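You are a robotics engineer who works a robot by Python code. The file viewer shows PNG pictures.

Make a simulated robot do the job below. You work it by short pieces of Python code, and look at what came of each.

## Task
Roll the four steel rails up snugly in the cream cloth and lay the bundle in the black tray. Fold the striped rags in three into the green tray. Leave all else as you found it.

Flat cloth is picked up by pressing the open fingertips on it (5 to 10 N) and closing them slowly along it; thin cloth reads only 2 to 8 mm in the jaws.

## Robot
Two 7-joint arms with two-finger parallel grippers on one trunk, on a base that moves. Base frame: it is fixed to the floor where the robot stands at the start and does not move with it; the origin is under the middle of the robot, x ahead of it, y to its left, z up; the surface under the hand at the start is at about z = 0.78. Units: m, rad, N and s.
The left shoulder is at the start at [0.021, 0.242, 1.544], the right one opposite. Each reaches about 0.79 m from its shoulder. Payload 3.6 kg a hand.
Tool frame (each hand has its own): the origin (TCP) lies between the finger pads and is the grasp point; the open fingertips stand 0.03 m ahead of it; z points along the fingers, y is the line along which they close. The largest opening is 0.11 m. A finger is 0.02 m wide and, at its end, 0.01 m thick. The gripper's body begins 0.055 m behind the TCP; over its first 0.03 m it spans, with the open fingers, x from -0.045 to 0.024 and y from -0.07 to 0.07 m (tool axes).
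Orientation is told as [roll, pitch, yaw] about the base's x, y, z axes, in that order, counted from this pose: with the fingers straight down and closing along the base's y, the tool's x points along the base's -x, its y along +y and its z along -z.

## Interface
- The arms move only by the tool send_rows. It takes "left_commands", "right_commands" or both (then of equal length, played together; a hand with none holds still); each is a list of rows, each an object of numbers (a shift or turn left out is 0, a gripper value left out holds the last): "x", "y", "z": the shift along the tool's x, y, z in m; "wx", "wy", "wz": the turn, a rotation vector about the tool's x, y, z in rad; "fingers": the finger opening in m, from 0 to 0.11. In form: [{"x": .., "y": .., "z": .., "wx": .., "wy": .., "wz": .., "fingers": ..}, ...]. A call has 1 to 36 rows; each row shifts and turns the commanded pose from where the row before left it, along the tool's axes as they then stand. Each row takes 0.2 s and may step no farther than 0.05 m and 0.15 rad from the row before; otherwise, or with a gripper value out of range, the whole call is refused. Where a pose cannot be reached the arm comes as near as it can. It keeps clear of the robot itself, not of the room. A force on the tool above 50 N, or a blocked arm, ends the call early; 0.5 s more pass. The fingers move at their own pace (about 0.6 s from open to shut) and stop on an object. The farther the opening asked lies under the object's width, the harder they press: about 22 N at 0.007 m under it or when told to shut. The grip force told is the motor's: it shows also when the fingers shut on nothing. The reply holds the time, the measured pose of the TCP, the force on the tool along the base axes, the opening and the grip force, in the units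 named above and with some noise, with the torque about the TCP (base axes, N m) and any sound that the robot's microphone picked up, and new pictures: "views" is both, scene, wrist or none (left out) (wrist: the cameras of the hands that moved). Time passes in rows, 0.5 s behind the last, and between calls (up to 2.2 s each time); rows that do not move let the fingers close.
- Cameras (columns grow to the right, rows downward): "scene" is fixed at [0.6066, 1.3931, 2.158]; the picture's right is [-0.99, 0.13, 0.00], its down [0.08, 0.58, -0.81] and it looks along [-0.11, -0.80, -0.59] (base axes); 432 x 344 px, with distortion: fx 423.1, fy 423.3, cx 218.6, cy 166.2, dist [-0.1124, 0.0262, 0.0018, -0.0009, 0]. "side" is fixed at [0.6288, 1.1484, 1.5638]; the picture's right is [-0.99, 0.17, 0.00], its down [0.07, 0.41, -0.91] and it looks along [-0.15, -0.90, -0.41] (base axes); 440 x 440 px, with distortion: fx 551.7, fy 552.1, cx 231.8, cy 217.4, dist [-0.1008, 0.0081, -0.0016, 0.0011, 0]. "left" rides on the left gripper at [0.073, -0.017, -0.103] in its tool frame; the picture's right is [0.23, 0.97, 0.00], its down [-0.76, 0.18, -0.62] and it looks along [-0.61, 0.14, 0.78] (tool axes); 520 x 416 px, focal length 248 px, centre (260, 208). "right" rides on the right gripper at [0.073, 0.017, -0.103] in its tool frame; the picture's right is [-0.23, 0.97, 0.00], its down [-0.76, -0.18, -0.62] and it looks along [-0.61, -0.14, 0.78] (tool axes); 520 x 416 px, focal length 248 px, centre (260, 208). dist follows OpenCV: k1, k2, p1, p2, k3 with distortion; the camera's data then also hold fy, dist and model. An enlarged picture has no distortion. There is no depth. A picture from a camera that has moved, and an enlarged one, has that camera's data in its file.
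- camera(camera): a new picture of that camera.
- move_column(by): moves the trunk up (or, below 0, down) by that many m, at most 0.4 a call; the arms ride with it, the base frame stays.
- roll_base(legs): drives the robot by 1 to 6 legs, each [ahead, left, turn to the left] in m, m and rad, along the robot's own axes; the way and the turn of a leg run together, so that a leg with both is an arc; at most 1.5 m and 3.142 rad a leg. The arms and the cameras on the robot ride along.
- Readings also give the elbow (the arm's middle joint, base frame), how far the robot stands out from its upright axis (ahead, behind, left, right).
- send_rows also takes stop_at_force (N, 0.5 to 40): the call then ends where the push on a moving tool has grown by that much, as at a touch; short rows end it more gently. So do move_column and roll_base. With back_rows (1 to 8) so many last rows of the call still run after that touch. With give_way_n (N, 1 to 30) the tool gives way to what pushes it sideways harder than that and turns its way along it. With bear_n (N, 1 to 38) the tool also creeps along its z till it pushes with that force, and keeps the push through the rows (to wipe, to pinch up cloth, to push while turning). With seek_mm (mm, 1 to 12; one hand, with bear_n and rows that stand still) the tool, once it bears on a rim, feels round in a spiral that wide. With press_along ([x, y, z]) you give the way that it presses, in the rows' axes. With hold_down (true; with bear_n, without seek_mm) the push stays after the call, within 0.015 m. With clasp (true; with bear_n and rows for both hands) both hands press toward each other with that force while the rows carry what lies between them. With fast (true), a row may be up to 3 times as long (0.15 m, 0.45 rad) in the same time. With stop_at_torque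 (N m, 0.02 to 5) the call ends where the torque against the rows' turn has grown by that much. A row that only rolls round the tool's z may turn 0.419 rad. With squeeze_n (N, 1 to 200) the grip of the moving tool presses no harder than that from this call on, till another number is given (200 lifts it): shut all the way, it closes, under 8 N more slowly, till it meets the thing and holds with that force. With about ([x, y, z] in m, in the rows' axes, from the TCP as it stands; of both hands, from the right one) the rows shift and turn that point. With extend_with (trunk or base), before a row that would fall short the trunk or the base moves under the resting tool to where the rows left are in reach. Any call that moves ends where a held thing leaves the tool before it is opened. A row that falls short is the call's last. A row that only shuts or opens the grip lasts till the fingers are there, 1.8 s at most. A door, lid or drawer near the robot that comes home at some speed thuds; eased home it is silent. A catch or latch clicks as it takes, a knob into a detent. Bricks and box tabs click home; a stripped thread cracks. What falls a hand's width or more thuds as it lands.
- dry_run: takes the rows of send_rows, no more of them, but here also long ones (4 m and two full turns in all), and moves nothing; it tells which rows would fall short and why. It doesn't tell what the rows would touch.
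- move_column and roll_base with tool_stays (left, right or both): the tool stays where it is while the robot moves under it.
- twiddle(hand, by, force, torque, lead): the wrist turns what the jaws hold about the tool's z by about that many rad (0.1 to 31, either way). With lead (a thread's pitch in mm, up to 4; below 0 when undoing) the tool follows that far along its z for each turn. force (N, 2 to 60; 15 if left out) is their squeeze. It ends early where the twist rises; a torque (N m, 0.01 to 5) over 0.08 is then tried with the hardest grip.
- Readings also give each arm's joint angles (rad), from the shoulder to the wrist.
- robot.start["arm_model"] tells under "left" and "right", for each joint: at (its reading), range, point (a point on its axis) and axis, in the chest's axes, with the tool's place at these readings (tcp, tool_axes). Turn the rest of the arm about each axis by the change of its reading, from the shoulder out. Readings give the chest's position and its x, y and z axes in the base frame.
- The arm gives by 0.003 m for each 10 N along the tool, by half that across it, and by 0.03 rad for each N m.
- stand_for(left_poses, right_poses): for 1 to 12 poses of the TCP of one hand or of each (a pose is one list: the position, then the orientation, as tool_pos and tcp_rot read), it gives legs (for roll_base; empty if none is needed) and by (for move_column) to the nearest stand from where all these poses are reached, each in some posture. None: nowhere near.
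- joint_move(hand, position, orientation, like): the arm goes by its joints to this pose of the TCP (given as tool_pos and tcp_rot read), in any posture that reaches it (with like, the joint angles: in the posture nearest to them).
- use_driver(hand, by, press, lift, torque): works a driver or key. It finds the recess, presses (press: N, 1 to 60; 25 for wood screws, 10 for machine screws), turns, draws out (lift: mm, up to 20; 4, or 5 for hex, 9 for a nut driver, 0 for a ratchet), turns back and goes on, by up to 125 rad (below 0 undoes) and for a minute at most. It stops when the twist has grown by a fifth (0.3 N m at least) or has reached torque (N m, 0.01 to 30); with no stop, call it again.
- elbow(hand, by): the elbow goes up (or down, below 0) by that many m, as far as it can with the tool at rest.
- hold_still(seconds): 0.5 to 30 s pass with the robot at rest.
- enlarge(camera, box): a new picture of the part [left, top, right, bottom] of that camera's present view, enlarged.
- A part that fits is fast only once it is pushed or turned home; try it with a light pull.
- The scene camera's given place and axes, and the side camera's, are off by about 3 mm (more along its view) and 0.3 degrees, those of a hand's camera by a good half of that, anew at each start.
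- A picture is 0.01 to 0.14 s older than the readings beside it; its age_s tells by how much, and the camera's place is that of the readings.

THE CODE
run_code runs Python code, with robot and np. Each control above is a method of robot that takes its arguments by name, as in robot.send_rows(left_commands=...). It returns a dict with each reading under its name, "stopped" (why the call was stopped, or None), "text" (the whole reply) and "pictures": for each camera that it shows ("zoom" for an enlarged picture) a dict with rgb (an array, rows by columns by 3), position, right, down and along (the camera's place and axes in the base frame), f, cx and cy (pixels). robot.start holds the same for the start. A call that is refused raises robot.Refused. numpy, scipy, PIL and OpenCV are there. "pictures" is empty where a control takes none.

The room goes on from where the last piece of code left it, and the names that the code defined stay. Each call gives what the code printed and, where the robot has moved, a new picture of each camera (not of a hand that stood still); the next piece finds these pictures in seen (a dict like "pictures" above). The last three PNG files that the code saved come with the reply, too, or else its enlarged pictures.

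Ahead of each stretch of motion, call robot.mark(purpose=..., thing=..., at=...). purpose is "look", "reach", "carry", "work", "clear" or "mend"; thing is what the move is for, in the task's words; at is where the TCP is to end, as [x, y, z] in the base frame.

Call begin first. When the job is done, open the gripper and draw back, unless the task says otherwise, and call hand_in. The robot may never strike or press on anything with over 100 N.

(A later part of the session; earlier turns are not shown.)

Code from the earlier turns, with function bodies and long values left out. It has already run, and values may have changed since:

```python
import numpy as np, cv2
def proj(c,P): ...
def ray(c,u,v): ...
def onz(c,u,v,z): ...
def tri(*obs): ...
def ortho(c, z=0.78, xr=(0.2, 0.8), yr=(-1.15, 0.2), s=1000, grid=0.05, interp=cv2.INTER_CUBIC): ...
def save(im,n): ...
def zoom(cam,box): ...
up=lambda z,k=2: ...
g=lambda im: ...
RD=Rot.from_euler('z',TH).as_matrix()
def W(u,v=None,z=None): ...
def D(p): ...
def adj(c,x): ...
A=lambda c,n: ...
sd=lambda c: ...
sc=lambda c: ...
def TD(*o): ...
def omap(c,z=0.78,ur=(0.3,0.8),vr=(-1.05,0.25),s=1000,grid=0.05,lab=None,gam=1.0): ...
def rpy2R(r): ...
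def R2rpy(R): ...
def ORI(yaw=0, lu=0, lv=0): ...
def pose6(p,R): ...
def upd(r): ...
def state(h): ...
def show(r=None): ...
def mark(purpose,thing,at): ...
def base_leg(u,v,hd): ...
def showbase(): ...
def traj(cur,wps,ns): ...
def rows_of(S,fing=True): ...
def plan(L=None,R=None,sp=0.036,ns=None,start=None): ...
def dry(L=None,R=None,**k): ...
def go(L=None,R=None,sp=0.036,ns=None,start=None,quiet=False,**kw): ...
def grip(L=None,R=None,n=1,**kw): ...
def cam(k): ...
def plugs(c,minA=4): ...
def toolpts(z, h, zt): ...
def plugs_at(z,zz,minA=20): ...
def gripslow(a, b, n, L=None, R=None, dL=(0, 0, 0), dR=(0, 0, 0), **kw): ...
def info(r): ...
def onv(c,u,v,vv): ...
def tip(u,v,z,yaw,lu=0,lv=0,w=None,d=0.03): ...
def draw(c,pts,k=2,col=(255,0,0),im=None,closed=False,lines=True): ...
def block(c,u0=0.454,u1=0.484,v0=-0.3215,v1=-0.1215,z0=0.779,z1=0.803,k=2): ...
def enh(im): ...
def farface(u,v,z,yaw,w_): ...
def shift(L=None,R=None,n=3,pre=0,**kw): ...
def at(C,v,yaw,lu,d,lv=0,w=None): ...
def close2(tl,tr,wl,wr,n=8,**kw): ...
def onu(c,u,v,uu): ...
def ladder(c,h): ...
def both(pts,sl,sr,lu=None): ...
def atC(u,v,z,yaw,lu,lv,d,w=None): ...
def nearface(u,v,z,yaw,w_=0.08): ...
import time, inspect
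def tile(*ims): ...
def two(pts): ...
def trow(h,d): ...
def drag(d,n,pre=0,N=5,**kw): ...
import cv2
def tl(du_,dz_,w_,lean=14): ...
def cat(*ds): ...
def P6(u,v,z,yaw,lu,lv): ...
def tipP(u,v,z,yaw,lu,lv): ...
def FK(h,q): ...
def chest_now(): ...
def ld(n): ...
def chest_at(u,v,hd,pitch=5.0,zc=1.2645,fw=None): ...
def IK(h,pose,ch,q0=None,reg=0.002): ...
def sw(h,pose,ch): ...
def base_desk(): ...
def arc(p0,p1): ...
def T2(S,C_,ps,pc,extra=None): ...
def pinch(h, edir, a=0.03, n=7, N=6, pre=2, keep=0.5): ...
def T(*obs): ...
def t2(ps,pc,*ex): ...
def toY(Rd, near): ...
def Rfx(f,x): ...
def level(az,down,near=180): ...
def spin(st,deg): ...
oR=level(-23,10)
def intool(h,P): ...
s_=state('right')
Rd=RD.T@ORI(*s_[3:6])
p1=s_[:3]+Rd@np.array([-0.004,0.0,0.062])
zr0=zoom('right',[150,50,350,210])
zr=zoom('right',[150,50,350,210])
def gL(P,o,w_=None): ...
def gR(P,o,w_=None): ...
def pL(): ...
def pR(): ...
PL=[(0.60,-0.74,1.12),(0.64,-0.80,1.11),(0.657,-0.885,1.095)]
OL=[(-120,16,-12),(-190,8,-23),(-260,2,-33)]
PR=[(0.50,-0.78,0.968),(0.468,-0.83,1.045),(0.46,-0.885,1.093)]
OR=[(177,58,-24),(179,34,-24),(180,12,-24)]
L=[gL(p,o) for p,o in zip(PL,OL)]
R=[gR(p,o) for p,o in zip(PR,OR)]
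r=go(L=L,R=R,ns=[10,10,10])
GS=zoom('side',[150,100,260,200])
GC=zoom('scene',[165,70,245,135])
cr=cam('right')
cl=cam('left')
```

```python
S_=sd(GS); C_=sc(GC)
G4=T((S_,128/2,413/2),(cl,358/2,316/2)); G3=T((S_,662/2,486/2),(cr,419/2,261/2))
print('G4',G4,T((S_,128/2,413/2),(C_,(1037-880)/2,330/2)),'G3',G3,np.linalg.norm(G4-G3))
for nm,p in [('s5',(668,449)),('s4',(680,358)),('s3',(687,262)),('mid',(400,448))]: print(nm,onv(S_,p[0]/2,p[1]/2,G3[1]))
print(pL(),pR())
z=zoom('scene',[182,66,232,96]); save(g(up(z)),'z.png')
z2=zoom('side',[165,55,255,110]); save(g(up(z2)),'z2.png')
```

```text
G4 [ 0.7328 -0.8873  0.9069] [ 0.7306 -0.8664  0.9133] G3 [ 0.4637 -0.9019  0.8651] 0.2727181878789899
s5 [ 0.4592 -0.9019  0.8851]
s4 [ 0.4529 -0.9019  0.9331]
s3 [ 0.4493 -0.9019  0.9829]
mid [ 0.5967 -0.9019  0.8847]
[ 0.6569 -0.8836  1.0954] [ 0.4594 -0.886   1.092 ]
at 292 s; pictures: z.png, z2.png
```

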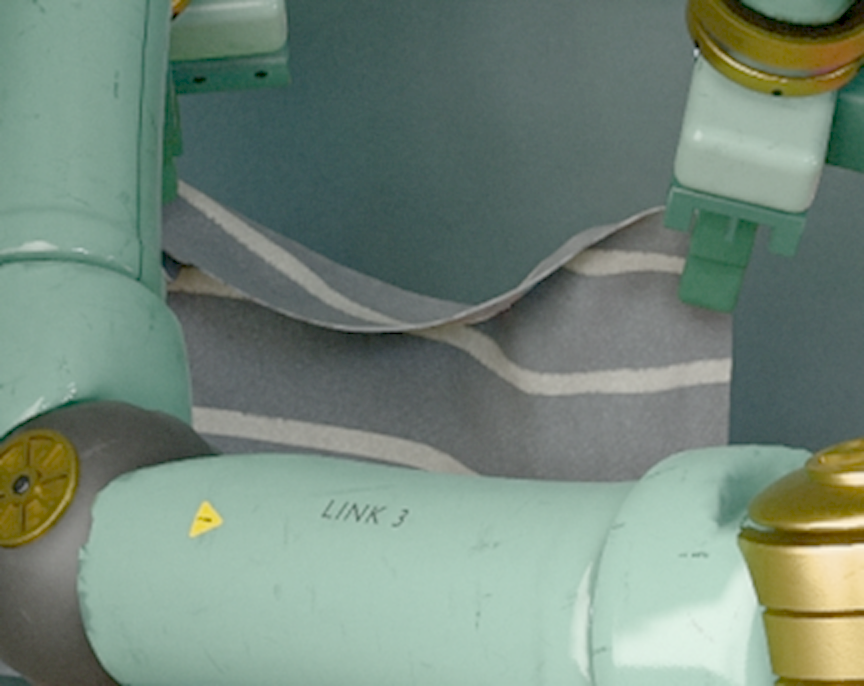

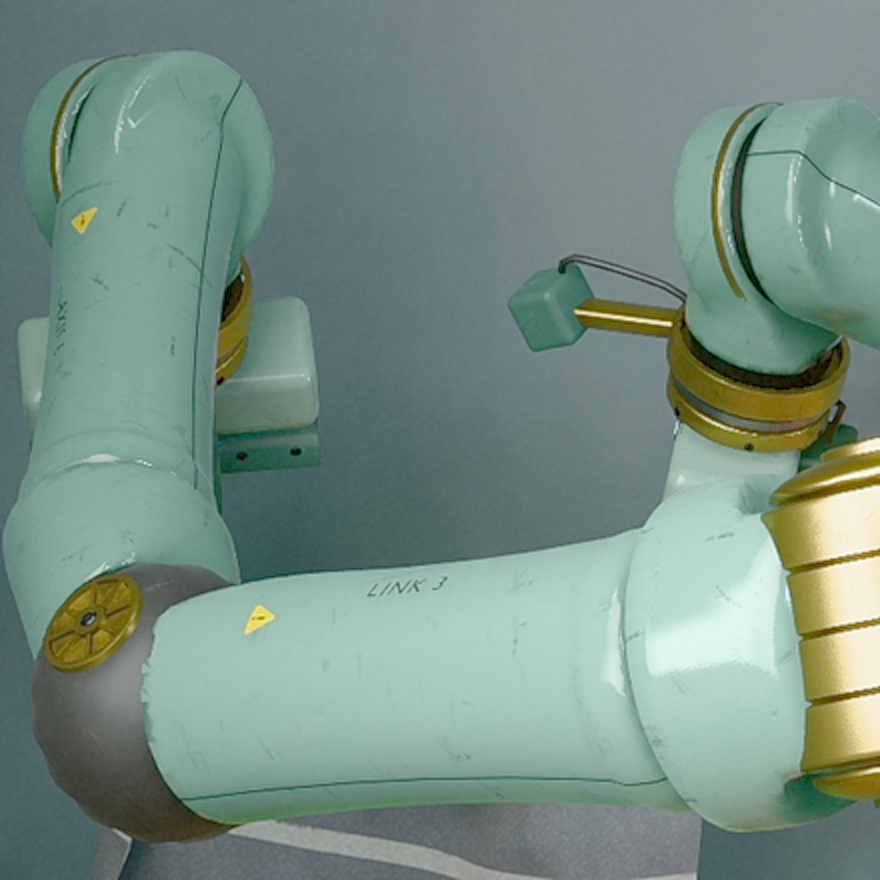

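```python
def sim(path,ell,Lf=0.218,N=22,mu=0.8,speed=0.06,ang=None,snap=None):
    ds=Lf/N; G=9.81; B=G*ell**3
    p=np.array([[path[0][0],path[0][1]-i*ds] for i in range(N+1)]); v=np.zeros_like(p)
    dt=1e-4*1.5; m=ds; ks=0.25*m/dt**2*0.5; out=[]
    for a_,b_ in zip(path[:-1],path[1:]):
        a_=np.array(a_); b_=np.array(b_); n=max(int(np.linalg.norm(b_[:2]-a_[:2])/speed/dt),int(0.4/dt) if np.allclose(a_,b_) else 1)
        for k in range(n):
            h=a_+(b_-a_)*(k+1)/n
            e=p[1:]-p[:-1]; l=np.hypot(e[:,0],e[:,1]); t=e/l[:,None]; nn=np.c_[-t[:,1],t[:,0]]
            th=np.arctan2(t[:-1,0]*t[1:,1]-t[:-1,1]*t[1:,0],(t[:-1]*t[1:]).sum(1))
            d0=np.array([-np.sin(np.radians(h[2])),-np.cos(np.radians(h[2]))]); th0=np.arctan2(d0[0]*t[0,1]-d0[1]*t[0,0],d0@t[0])
            M=np.r_[0.5*th0,th,0]*B/ds
            fs=(ks*(l-ds))[:,None]*t; fb=((M[1:]-M[:-1])/l)[:,None]*nn
            F=np.zeros_like(p); F[:-1]+=fs-fb; F[1:]+=-fs+fb
            v+=dt*(F/m+[0,-G]); v*=1-dt*12
            zn=p[:,1]+dt*v[:,1]; c_=zn<0
            dv=np.where(c_,-zn/dt,0); v[:,1]+=dv
            v[:,0]-=np.sign(v[:,0])*np.minimum(abs(v[:,0]),mu*dv)
            p+=dt*v; p[0]=h[:2]; v[0]=0
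        out.append(p.copy())
    return out
def show_sim(outs,name):
    im=np.full((330*len(outs),1700,3),255,np.uint8)
    for j,out in enumerate(outs):
        for i,p in enumerate(out):
            ox=70+i*210; pts=np.c_[ox+p[:,0]*1300,j*330+315-p[:,1]*1300].astype(np.int32)
            cv2.polylines(im,[pts],False,(200,0,0),2); cv2.line(im,(ox,j*330+318),(ox+int(0.081*1300),j*330+318),(0,0,255),2)
    save(im,name)
def summ(p):
    x=p[:,0]; t=0.026+np.arange(len(x))*(0.218/(len(x)-1))
    i1=np.argmax(np.where(t>0.11,x,-9)); i2=np.argmin(np.where(t<0.13,x,9))
    return 'free %.3f F1 x %.3f t %.3f F2 x %.3f t %.3f hmax %.3f'%(x[-1],x[i1],t[i1],x[i2],t[i2],p[:,1].max())
path=[(-0.015,0.222,24),(0.025,0.205,24),(0.085,0.150,24),(0.085,0.135,24),(0.0,0.075,24),(-0.005,0.055,24),(0.03,0.035,40),(0.055,0.015,55),(0.055,0.015,55)]
t0=time.time(); outs=[sim(path,e_) for e_ in (0.012,0.016,0.02)]; print(time.time()-t0)
for o_ in outs: print(summ(o_[-1]))
show_sim(outs,'s.png')
```

```text
4.7949323654174805
free -0.015 F1 x 0.072 t 0.155 F2 x 0.005 t 0.085 hmax 0.015
free -0.012 F1 x 0.071 t 0.155 F2 x 0.006 t 0.085 hmax 0.015
free -0.014 F1 x 0.073 t 0.155 F2 x 0.009 t 0.076 hmax 0.017
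at 292 s; pictures: s.png
```

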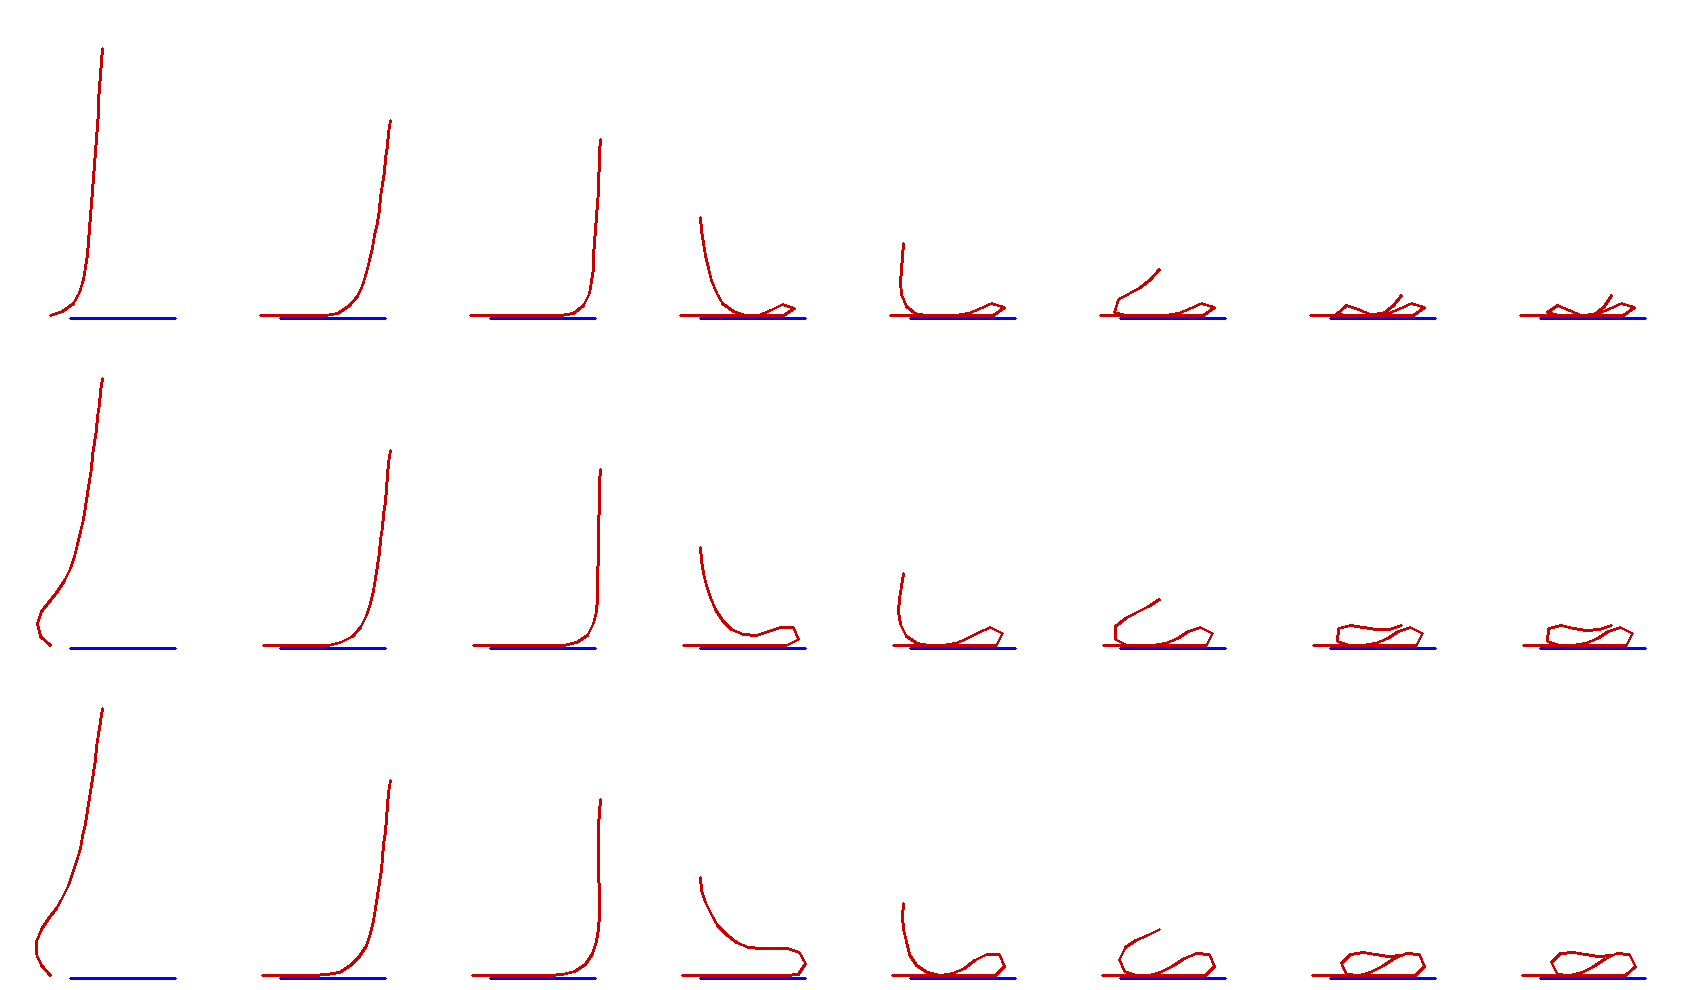

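```python
path=[(0.0,0.222,24),(0.035,0.205,24),(0.092,0.152,24),(0.092,0.142,24),(-0.005,0.070,24),(-0.008,0.055,24),(0.028,0.038,40),(0.052,0.018,55),(0.052,0.018,55)]
for e_ in (0.012,0.016,0.02): print(summ(sim(path,e_)[-1]))
uL,uR=0.666,0.4485
def Z(pts,dzL=0.0,dvL=0.0):
    # pts: (v,z,lvL,lvR) of the fingertips
    return dict(L=[tip(uL,p[0]+dvL,p[1]+dzL,-260,2,p[2]) for p in pts],R=[tip(uR,p[0],p[1],180,10,p[3]) for p in pts])
full=[(-0.926,1.025,-33,-24),(-0.928,1.003,-33,-24),(-0.895,0.988,-33,-24),(-0.838,0.93,-33,-24),(-0.935,0.852,-33,-24),(-0.938,0.838,-33,-24),(-0.90,0.822,-33,-40),(-0.878,0.802,-25,-52)]
d_=dry(**Z(full))
mark('work','grey striped rag',(0.56,-0.91,1.05))
r=go(**Z(full[:1]),ns=[4])
GS=zoom('side',[150,110,260,200]); cr=cam('right'); cl=cam('left')
save(g(up(GS)),'z.png'); save(g(up(cr)),'r.png'); save(g(up(cl)),'l.png')
```

```text
free 0.000 F1 x 0.079 t 0.165 F2 x 0.007 t 0.085 hmax 0.018
free -0.000 F1 x 0.077 t 0.165 F2 x 0.003 t 0.085 hmax 0.018
free -0.004 F1 x 0.074 t 0.165 F2 x 0.005 t 0.076 hmax 0.020
19 rows: every row is in reach
["left joints allow a turn about the tool's z of: [0.349, -5.76]", "right joints allow a turn about the tool's z of: [5.585, -0.698]"]
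left p [ 0.6653 -0.9094  1.0497] o [-260.     1.9  -32.9] w 0.0023 gf 22.4 F [ 0.2  0.6 -0.4] elb [ 0.59 -0.54  1.12] q [ 1.31  0.36 -0.73  1.1   1.44 -1.65 -2.63]
right p [ 0.4433 -0.9136  1.0522] o [180.1  10.2 -23.8] w 0.002 gf 21.7 F [-0.  -0.3  0.5] elb [ 0.14 -0.86  1.12] q [ 1.35  0.01 -1.03  1.38  1.51 -2.37 -2.2 ]
at 294 s; pictures: scene, right, left, side, z.png, r.png, l.png
```

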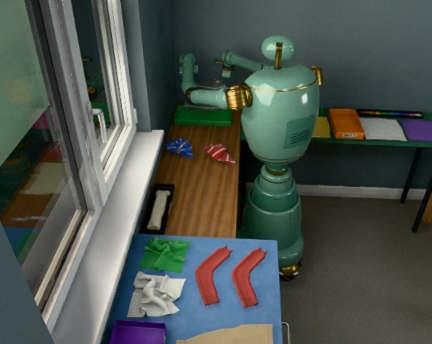

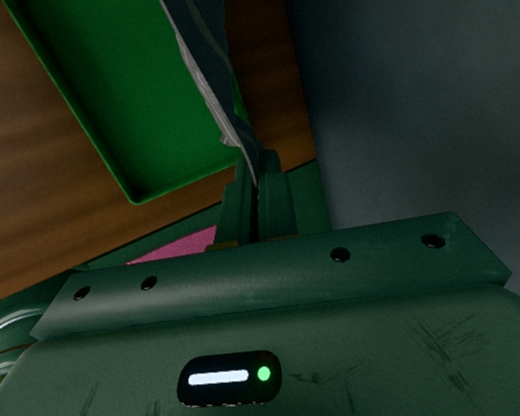

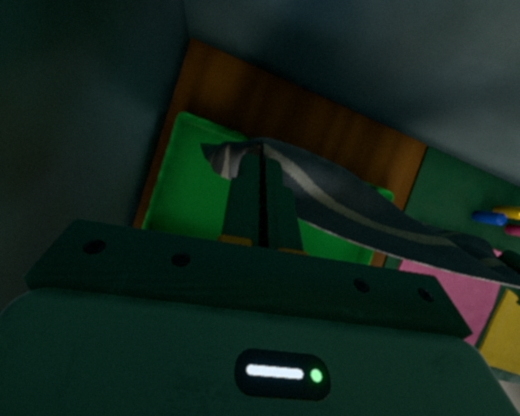

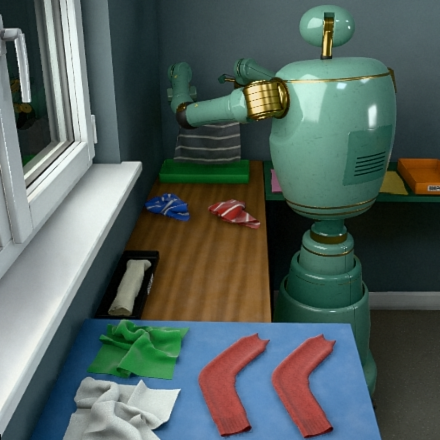

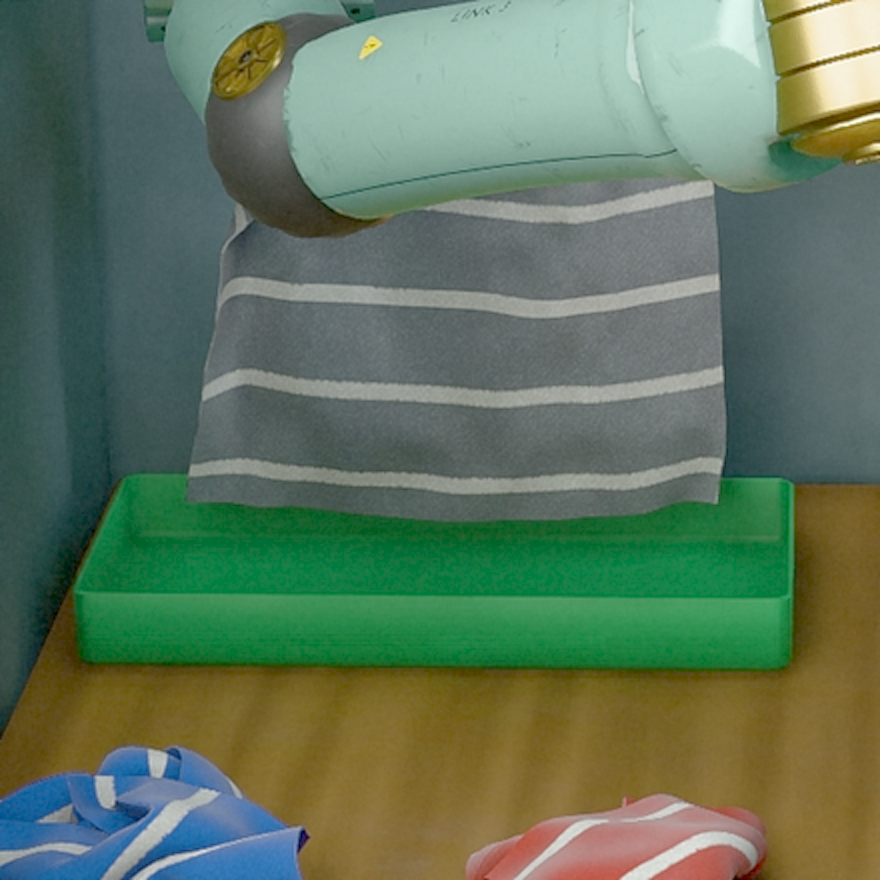

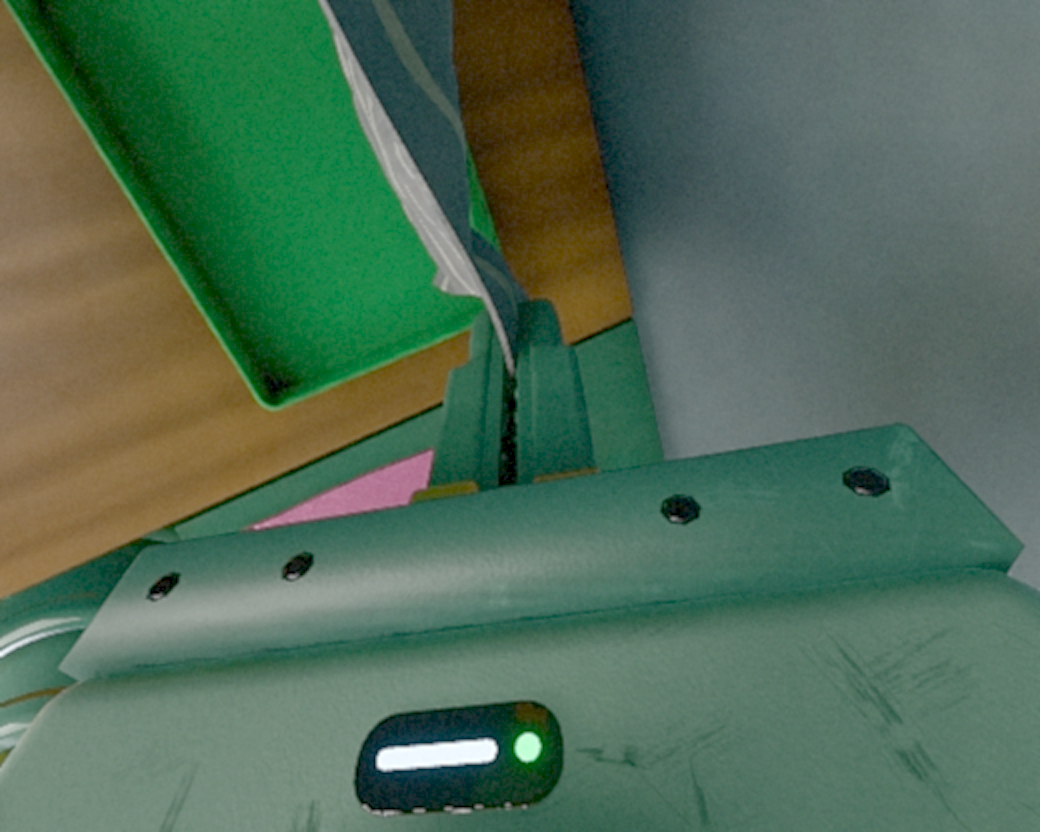

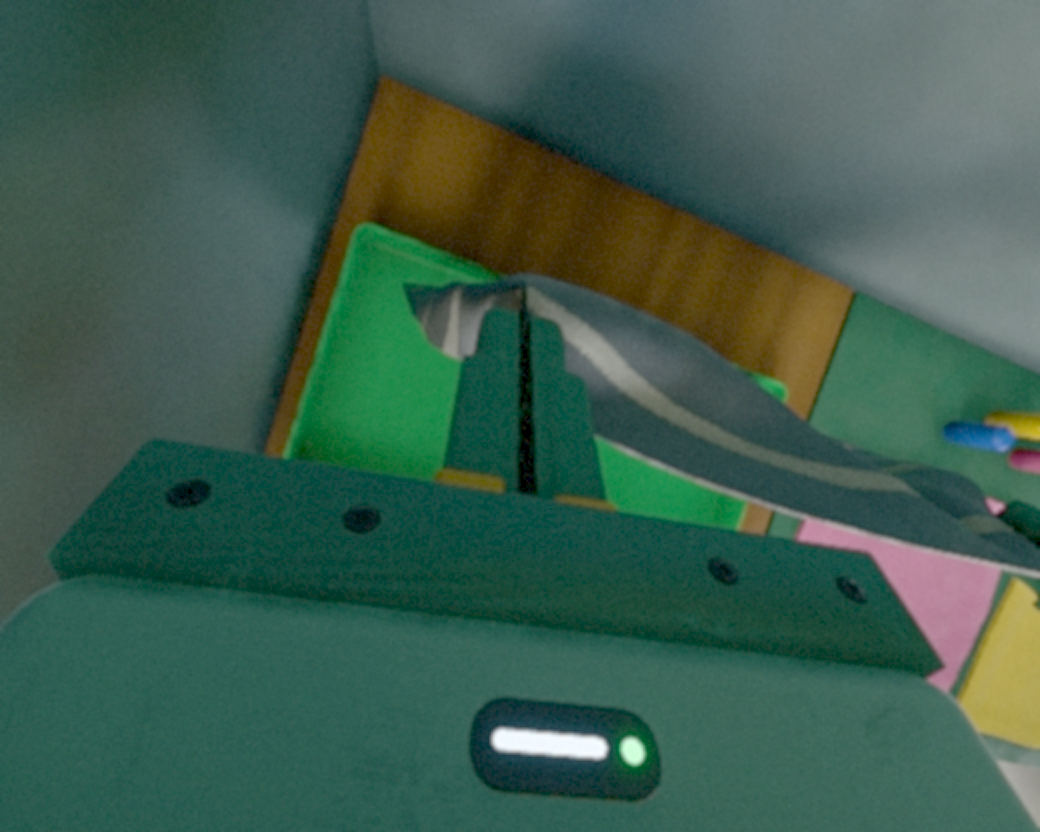

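```python
S_=sd(GS)
G4=T((S_,188/2,500/2),(cl,403/2,284/2)); G3=T((S_,718/2,502/2),(cr,435/2,284/2)); print(G4,G3,np.linalg.norm(G4-G3), onv(S_,490/2,520/2,-0.93))
GC=zoom('scene',[168,95,238,130]); save(g(up(GC)),'c.png')
```

```text
[ 0.7173 -0.9515  0.8176] [ 0.4347 -0.936   0.8236] 0.2830883431015838 [ 0.5539 -0.93    0.8149]
at 295 s; pictures: c.png
```

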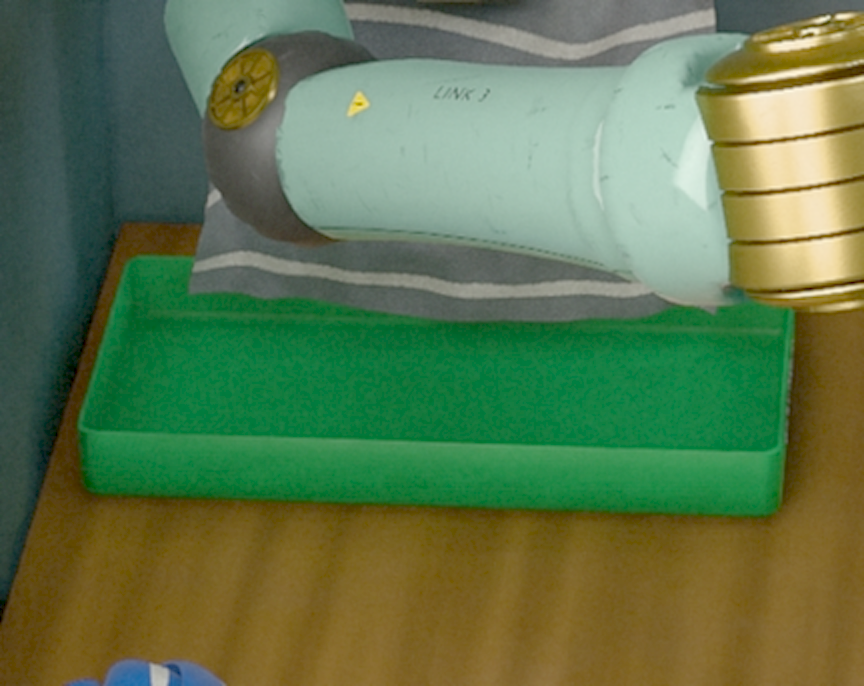

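```python
mark('work','grey striped rag',(0.56,-0.825,0.947))
r=go(**Z([(-0.920,0.997,-33,-24),(-0.890,0.983,-33,-24),(-0.838,0.930,-33,-24),(-0.836,0.921,-33,-24)]),ns=[2,2,4,1])
GS=zoom('side',[150,120,260,200]); GC=zoom('scene',[168,95,238,130]); cr=cam('right'); cl=cam('left')
save(tile(g(up(GS)),g(up(GC))),'z.png'); save(g(up(cr)),'r.png'); save(g(up(cl)),'l.png')
```

```text
["left joints allow a turn about the tool's z of: [0.349, -6.283]", "right joints allow a turn about the tool's z of: [2.793, -1.047]"]
left p [ 0.6642 -0.8197  0.9461] o [ 99.9   2.  -32.9] w 0.0023 gf 22.5 F [0.6 0.3 0. ] elb [ 0.61 -0.44  1.04] q [ 0.93  0.6  -0.68  1.49  1.37 -1.51 -2.63]
right p [ 0.4435 -0.8237  0.9472] o [180.2   9.9 -24.1] w 0.002 gf 22.3 F [-0.3 -0.2  0.5] elb [ 0.14 -0.83  1.06] q [ 1.15 -0.04 -1.23  1.5   1.34 -2.28 -2.02]
at 297 s; pictures: scene, right, left, side, z.png, r.png, l.png
```

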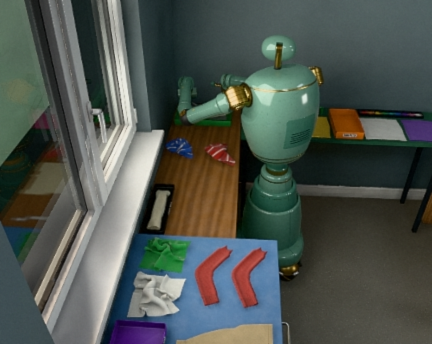

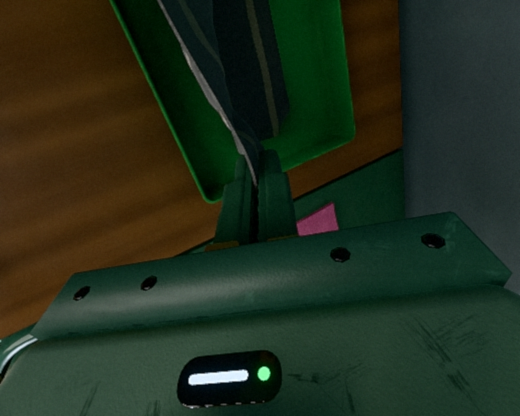

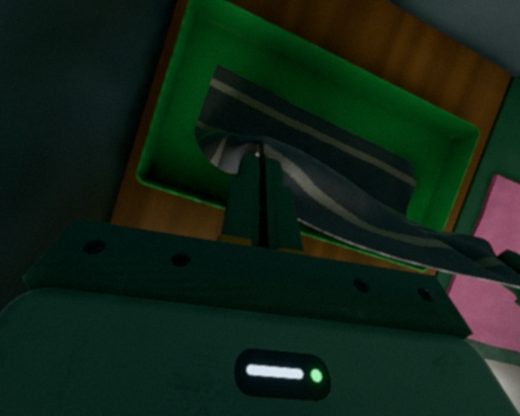

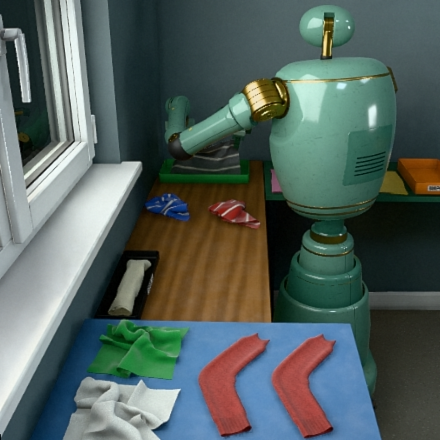

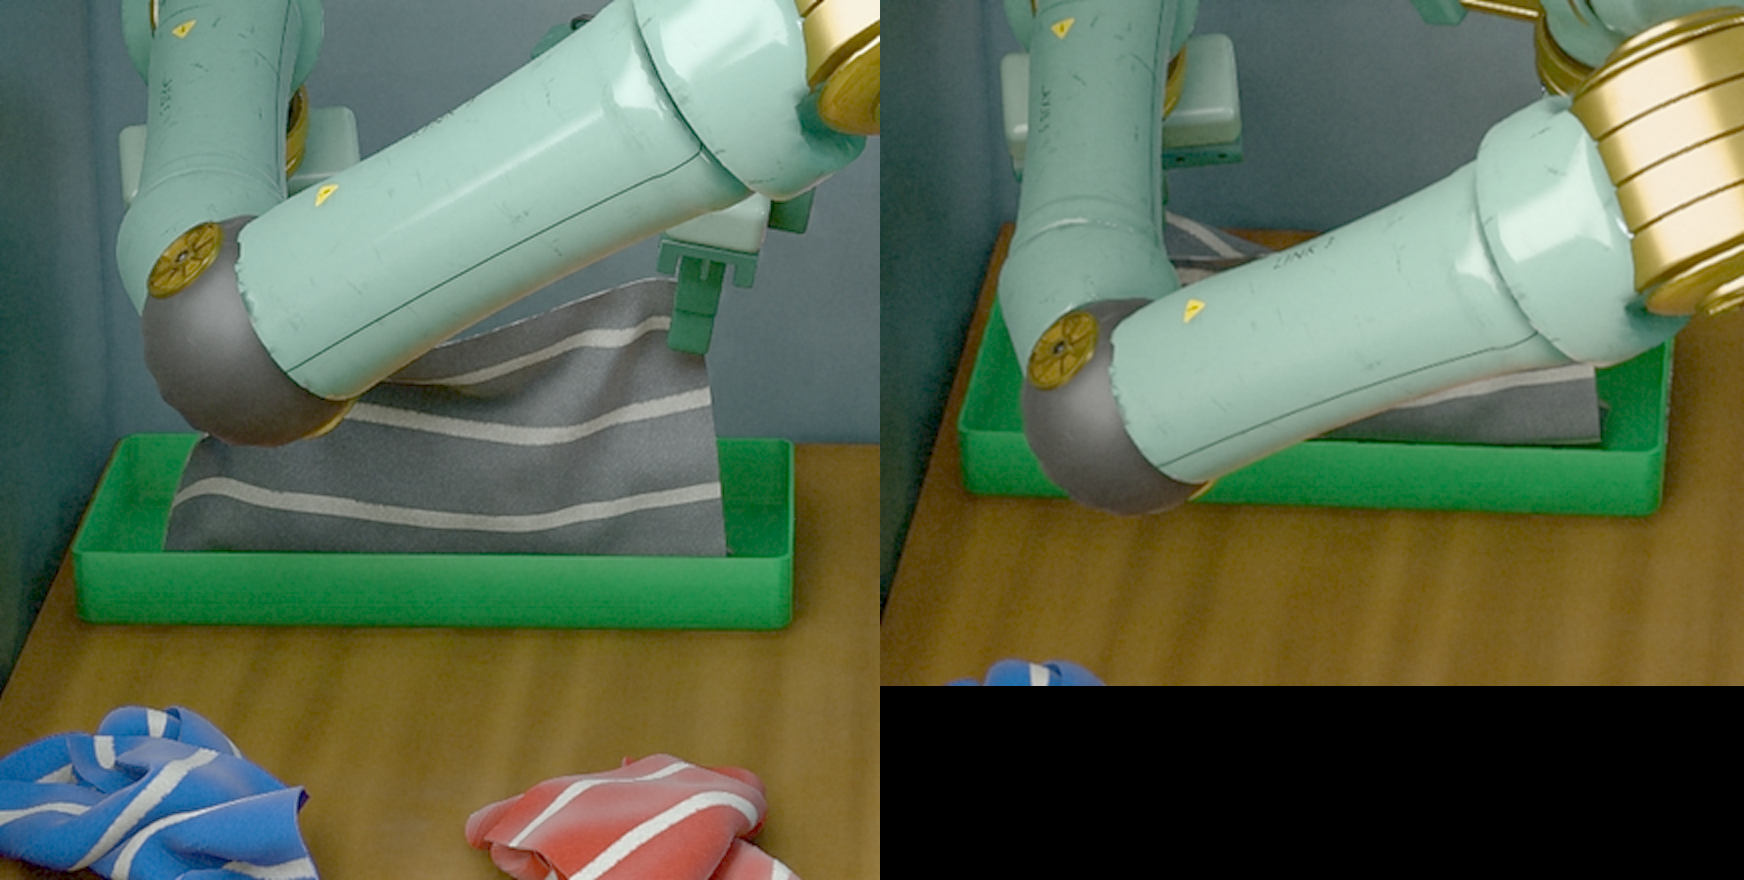

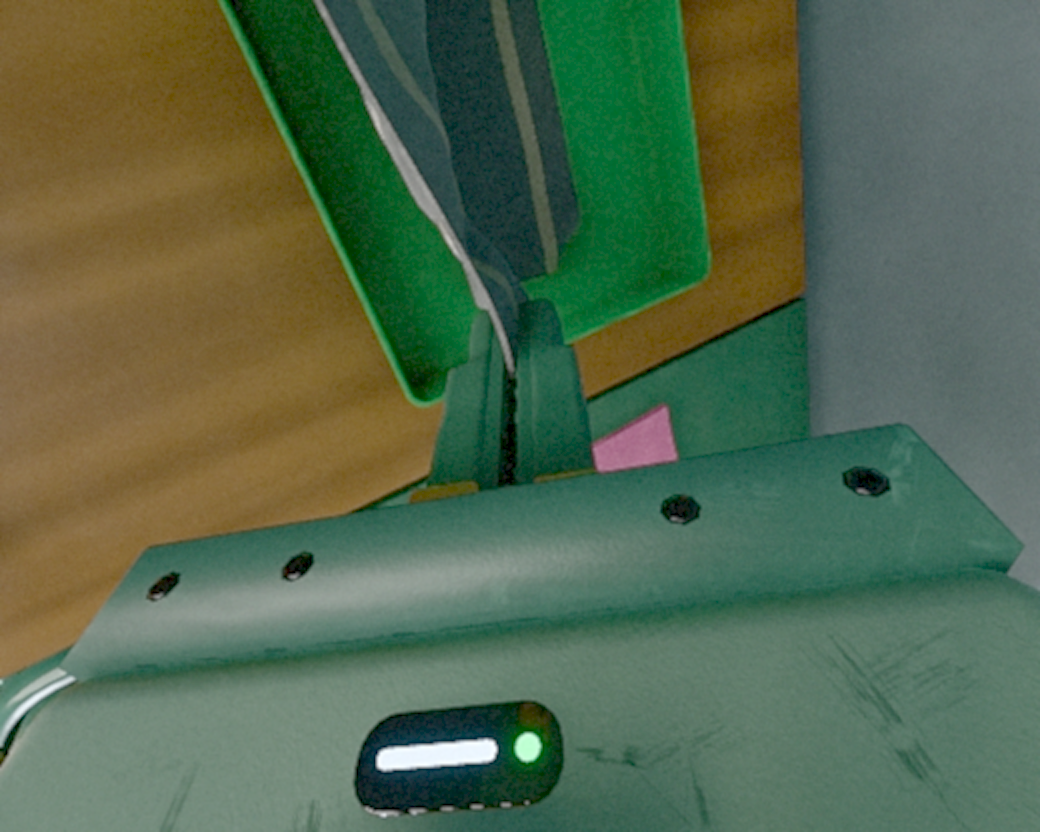

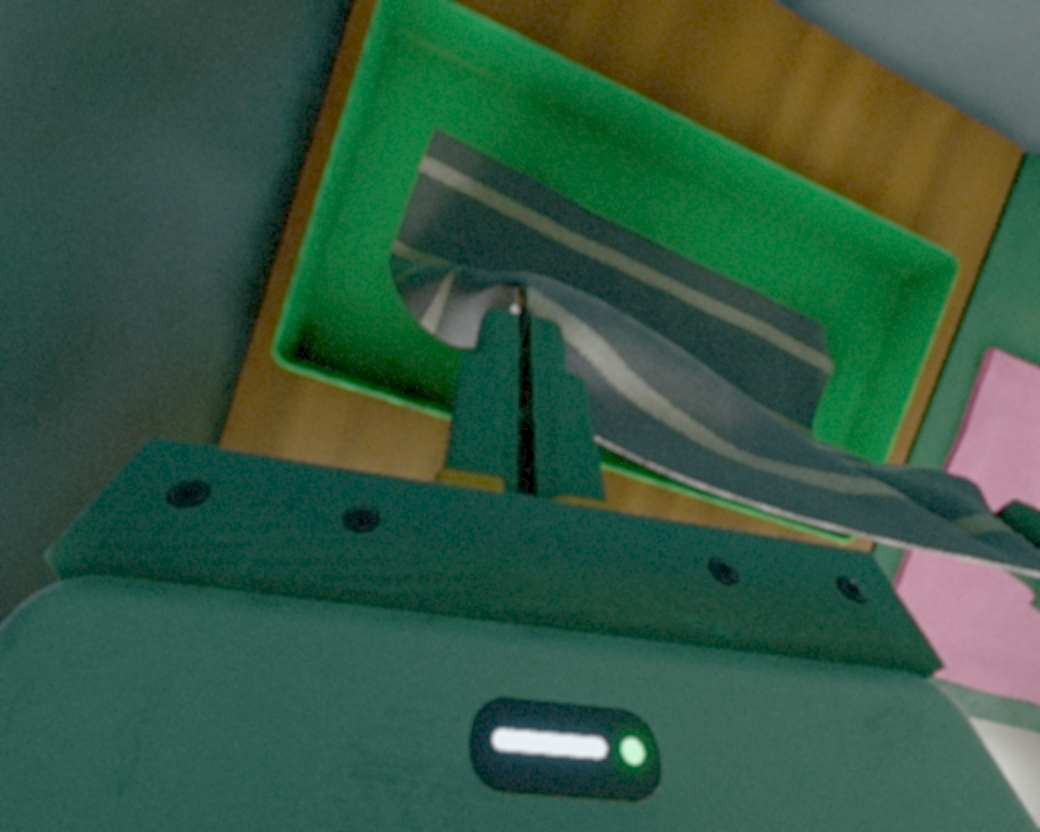

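```python
zl=zoom('left',[150,20,450,260])
save(np.hstack([g(omap(zl,0.785,(0.40,0.76),(-0.99,-0.80),3000,0.02)),g(omap(cr,0.785,(0.40,0.76),(-0.99,-0.80),3000,0.02))]),'m.png')
print(T((cl,436/2,130/2),(cl,436/2,130/2)) if False else '', np.round(D(onz(cl,436/2,130/2,0.785)),4), np.round(D(onz(cl,825/2,328/2,0.785)),4))
print('s5 right end',T((cl,832/2,368/2),(cr,552/2,272/2)))
print(state('left'))
```

```text
[ 0.7213 -0.9363  0.785 ] [ 0.4543 -0.9224  0.785 ]
s5 right end [ 0.425  -0.9072  0.7712]
[  0.6642  -0.8197   0.9461  99.9434   2.0266 -32.8783   0.0023]
at 297 s; pictures: m.png
```

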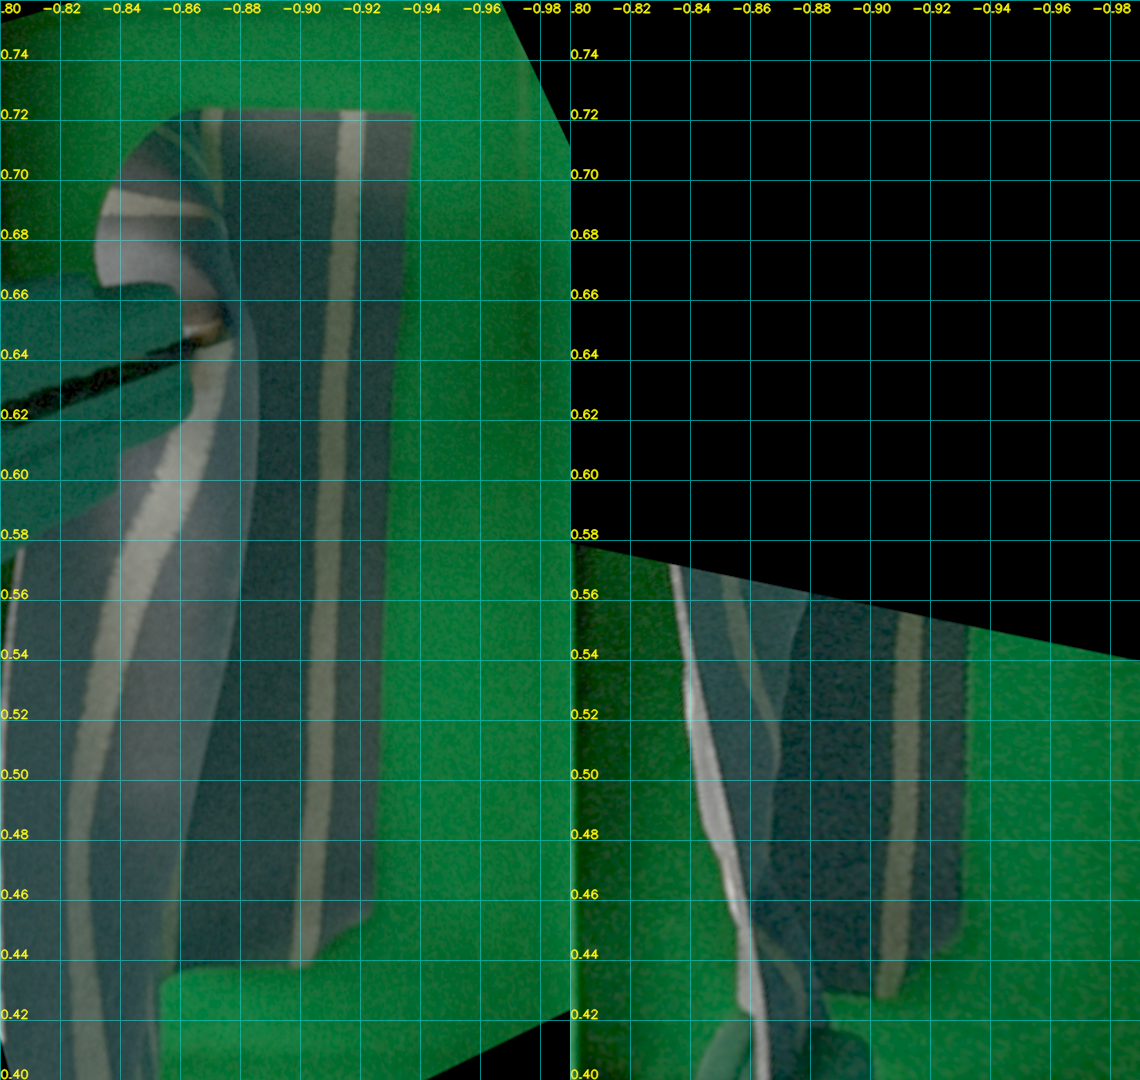

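```python
def nr(h,yaw): return yaw+360*round((state(h)[3]-yaw)/360)
def Z(pts,dzL=0.0,dvL=0.0):
    return dict(L=[tip(uL,p[0]+dvL,p[1]+dzL,nr('left',-260),2,p[2]) for p in pts],R=[tip(uR,p[0],p[1],nr('right',180),10,p[3]) for p in pts])
o=Z([(-0.885,0.893,-33,-24),(-0.932,0.853,-33,-22),(-0.936,0.839,-33,-22)])
d_=dry(**o)
mark('work','grey striped rag',(0.56,-0.92,0.865))
r=go(**o,ns=[3,3,1])
GS=zoom('side',[150,120,260,200]); cr=cam('right'); cl=cam('left')
save(g(up(GS)),'z.png'); save(g(up(cr)),'r.png'); save(g(up(cl)),'l.png')
```

```text
5 rows: every row is in reach
["left joints allow a turn about the tool's z of: [0.0, -6.109]", "right joints allow a turn about the tool's z of: [3.84, -0.524]"]
left p [ 0.6657 -0.9202  0.8651] o [ 99.9   1.7 -33.2] w 0.0023 gf 21.9 F [0.3 0.6 0.2] elb [ 0.57 -0.55  1.08] q [ 1.19  0.29 -1.04  0.72  1.4  -1.02 -3.02]
right p [ 0.4441 -0.9255  0.8671] o [179.9   9.8 -22. ] w 0.002 gf 22.4 F [-0.5 -0.4  0.6] elb [ 0.12 -0.84  1.06] q [ 1.14  0.03 -1.25  1.14  1.08 -1.72 -2.52]
at 299 s; pictures: scene, right, left, side, z.png, r.png, l.png
```

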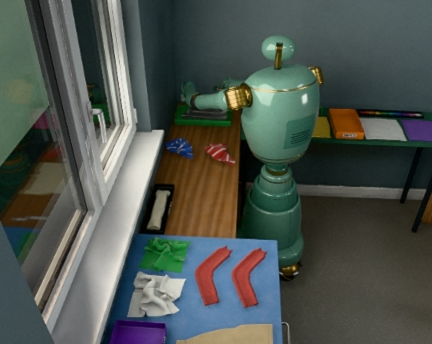

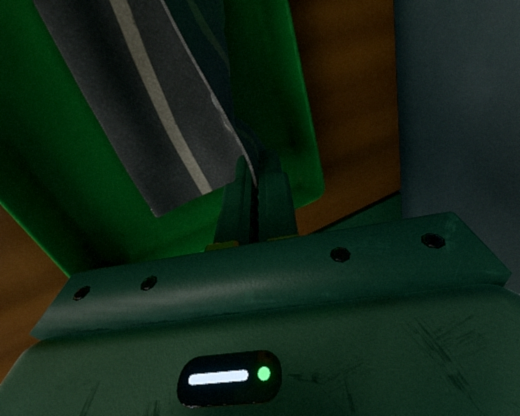

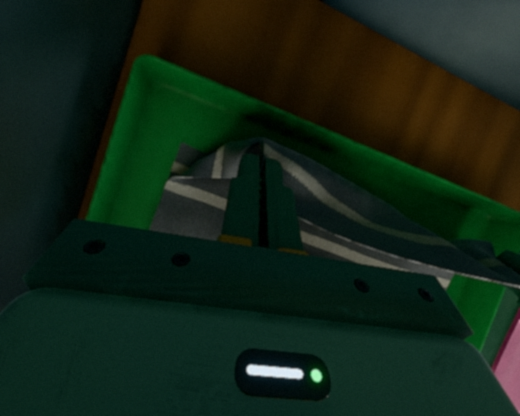

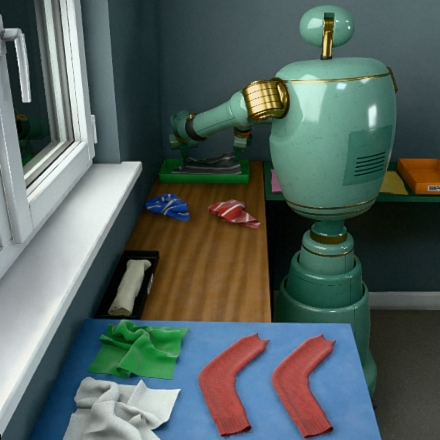

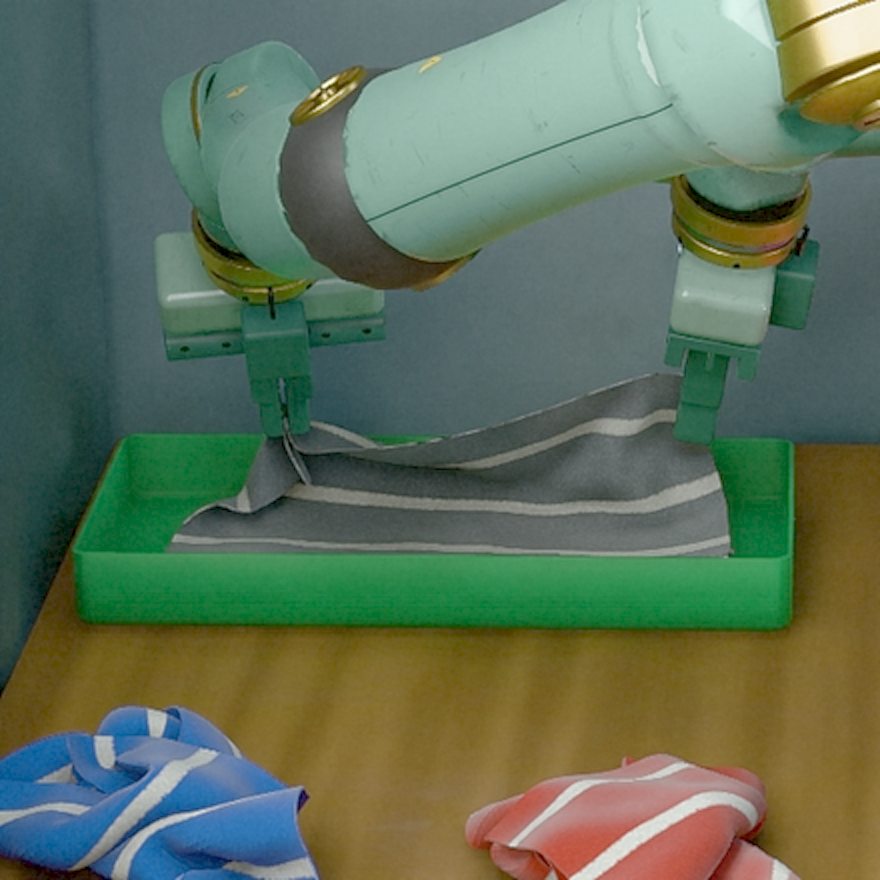

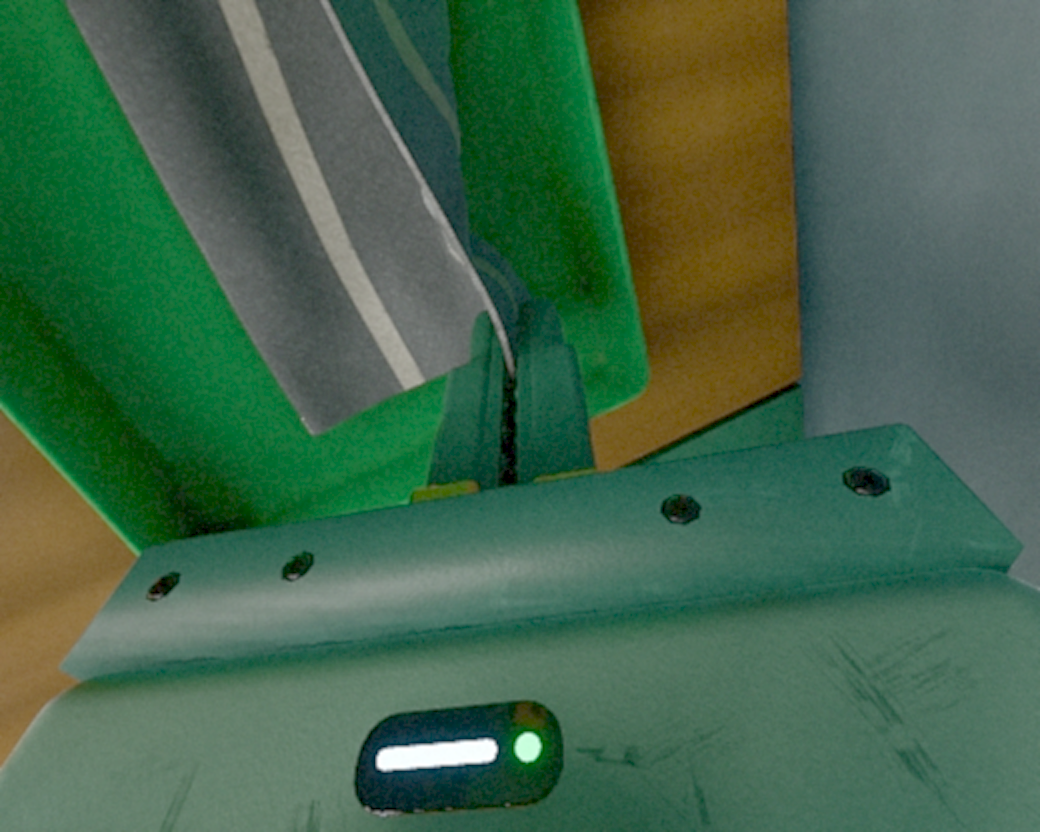

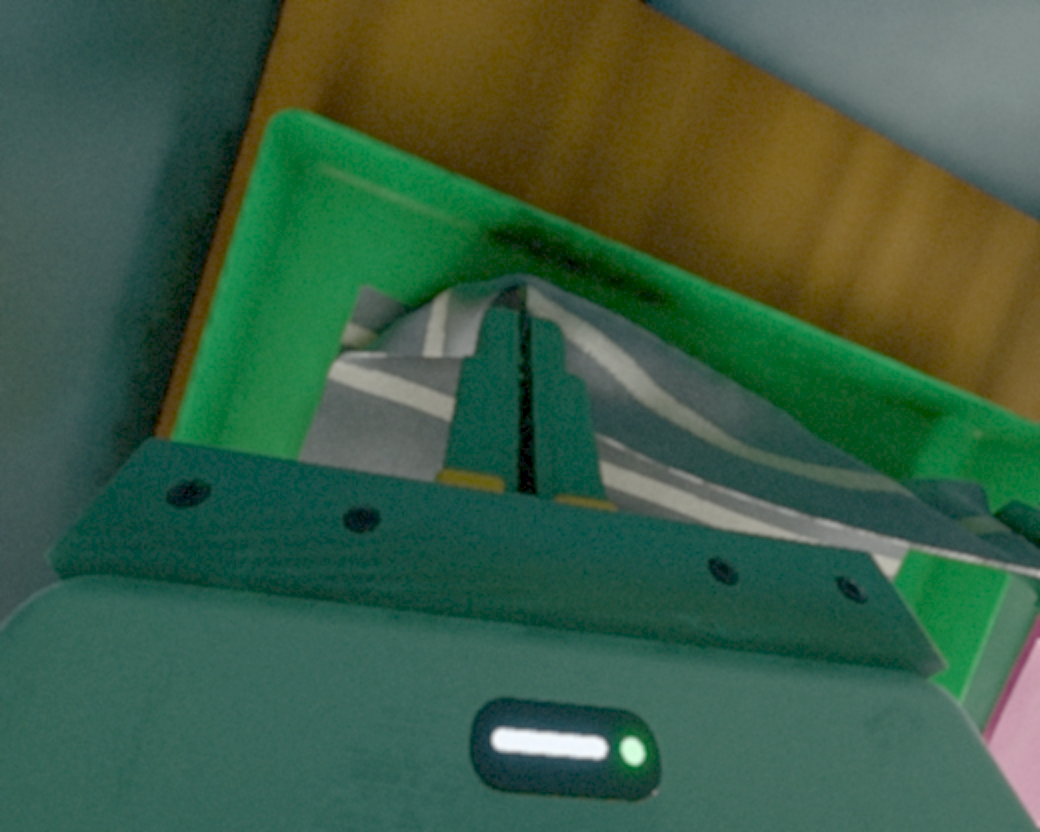

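```python
save(np.hstack([g(omap(cl,0.792,(0.40,0.76),(-0.99,-0.80),3000,0.02)),g(omap(cr,0.792,(0.40,0.76),(-0.99,-0.80),3000,0.02))]),'m.png')
o=dict(L=[tip(0.666,-0.905,0.828,nr('left',-260),14,-30),tip(0.666,-0.878,0.810,nr('left',-262),24,-25)],R=[tip(0.4485,-0.903,0.825,180,10,-36),tip(0.4485,-0.877,0.807,180,10,-48)])
d_=dry(**o)
z=zoom('side',[165,150,215,180]); save(g(up(z)),'z.png')
```

```text
5 rows: every row is in reach
at 299 s; pictures: scene, side, m.png, z.png
```

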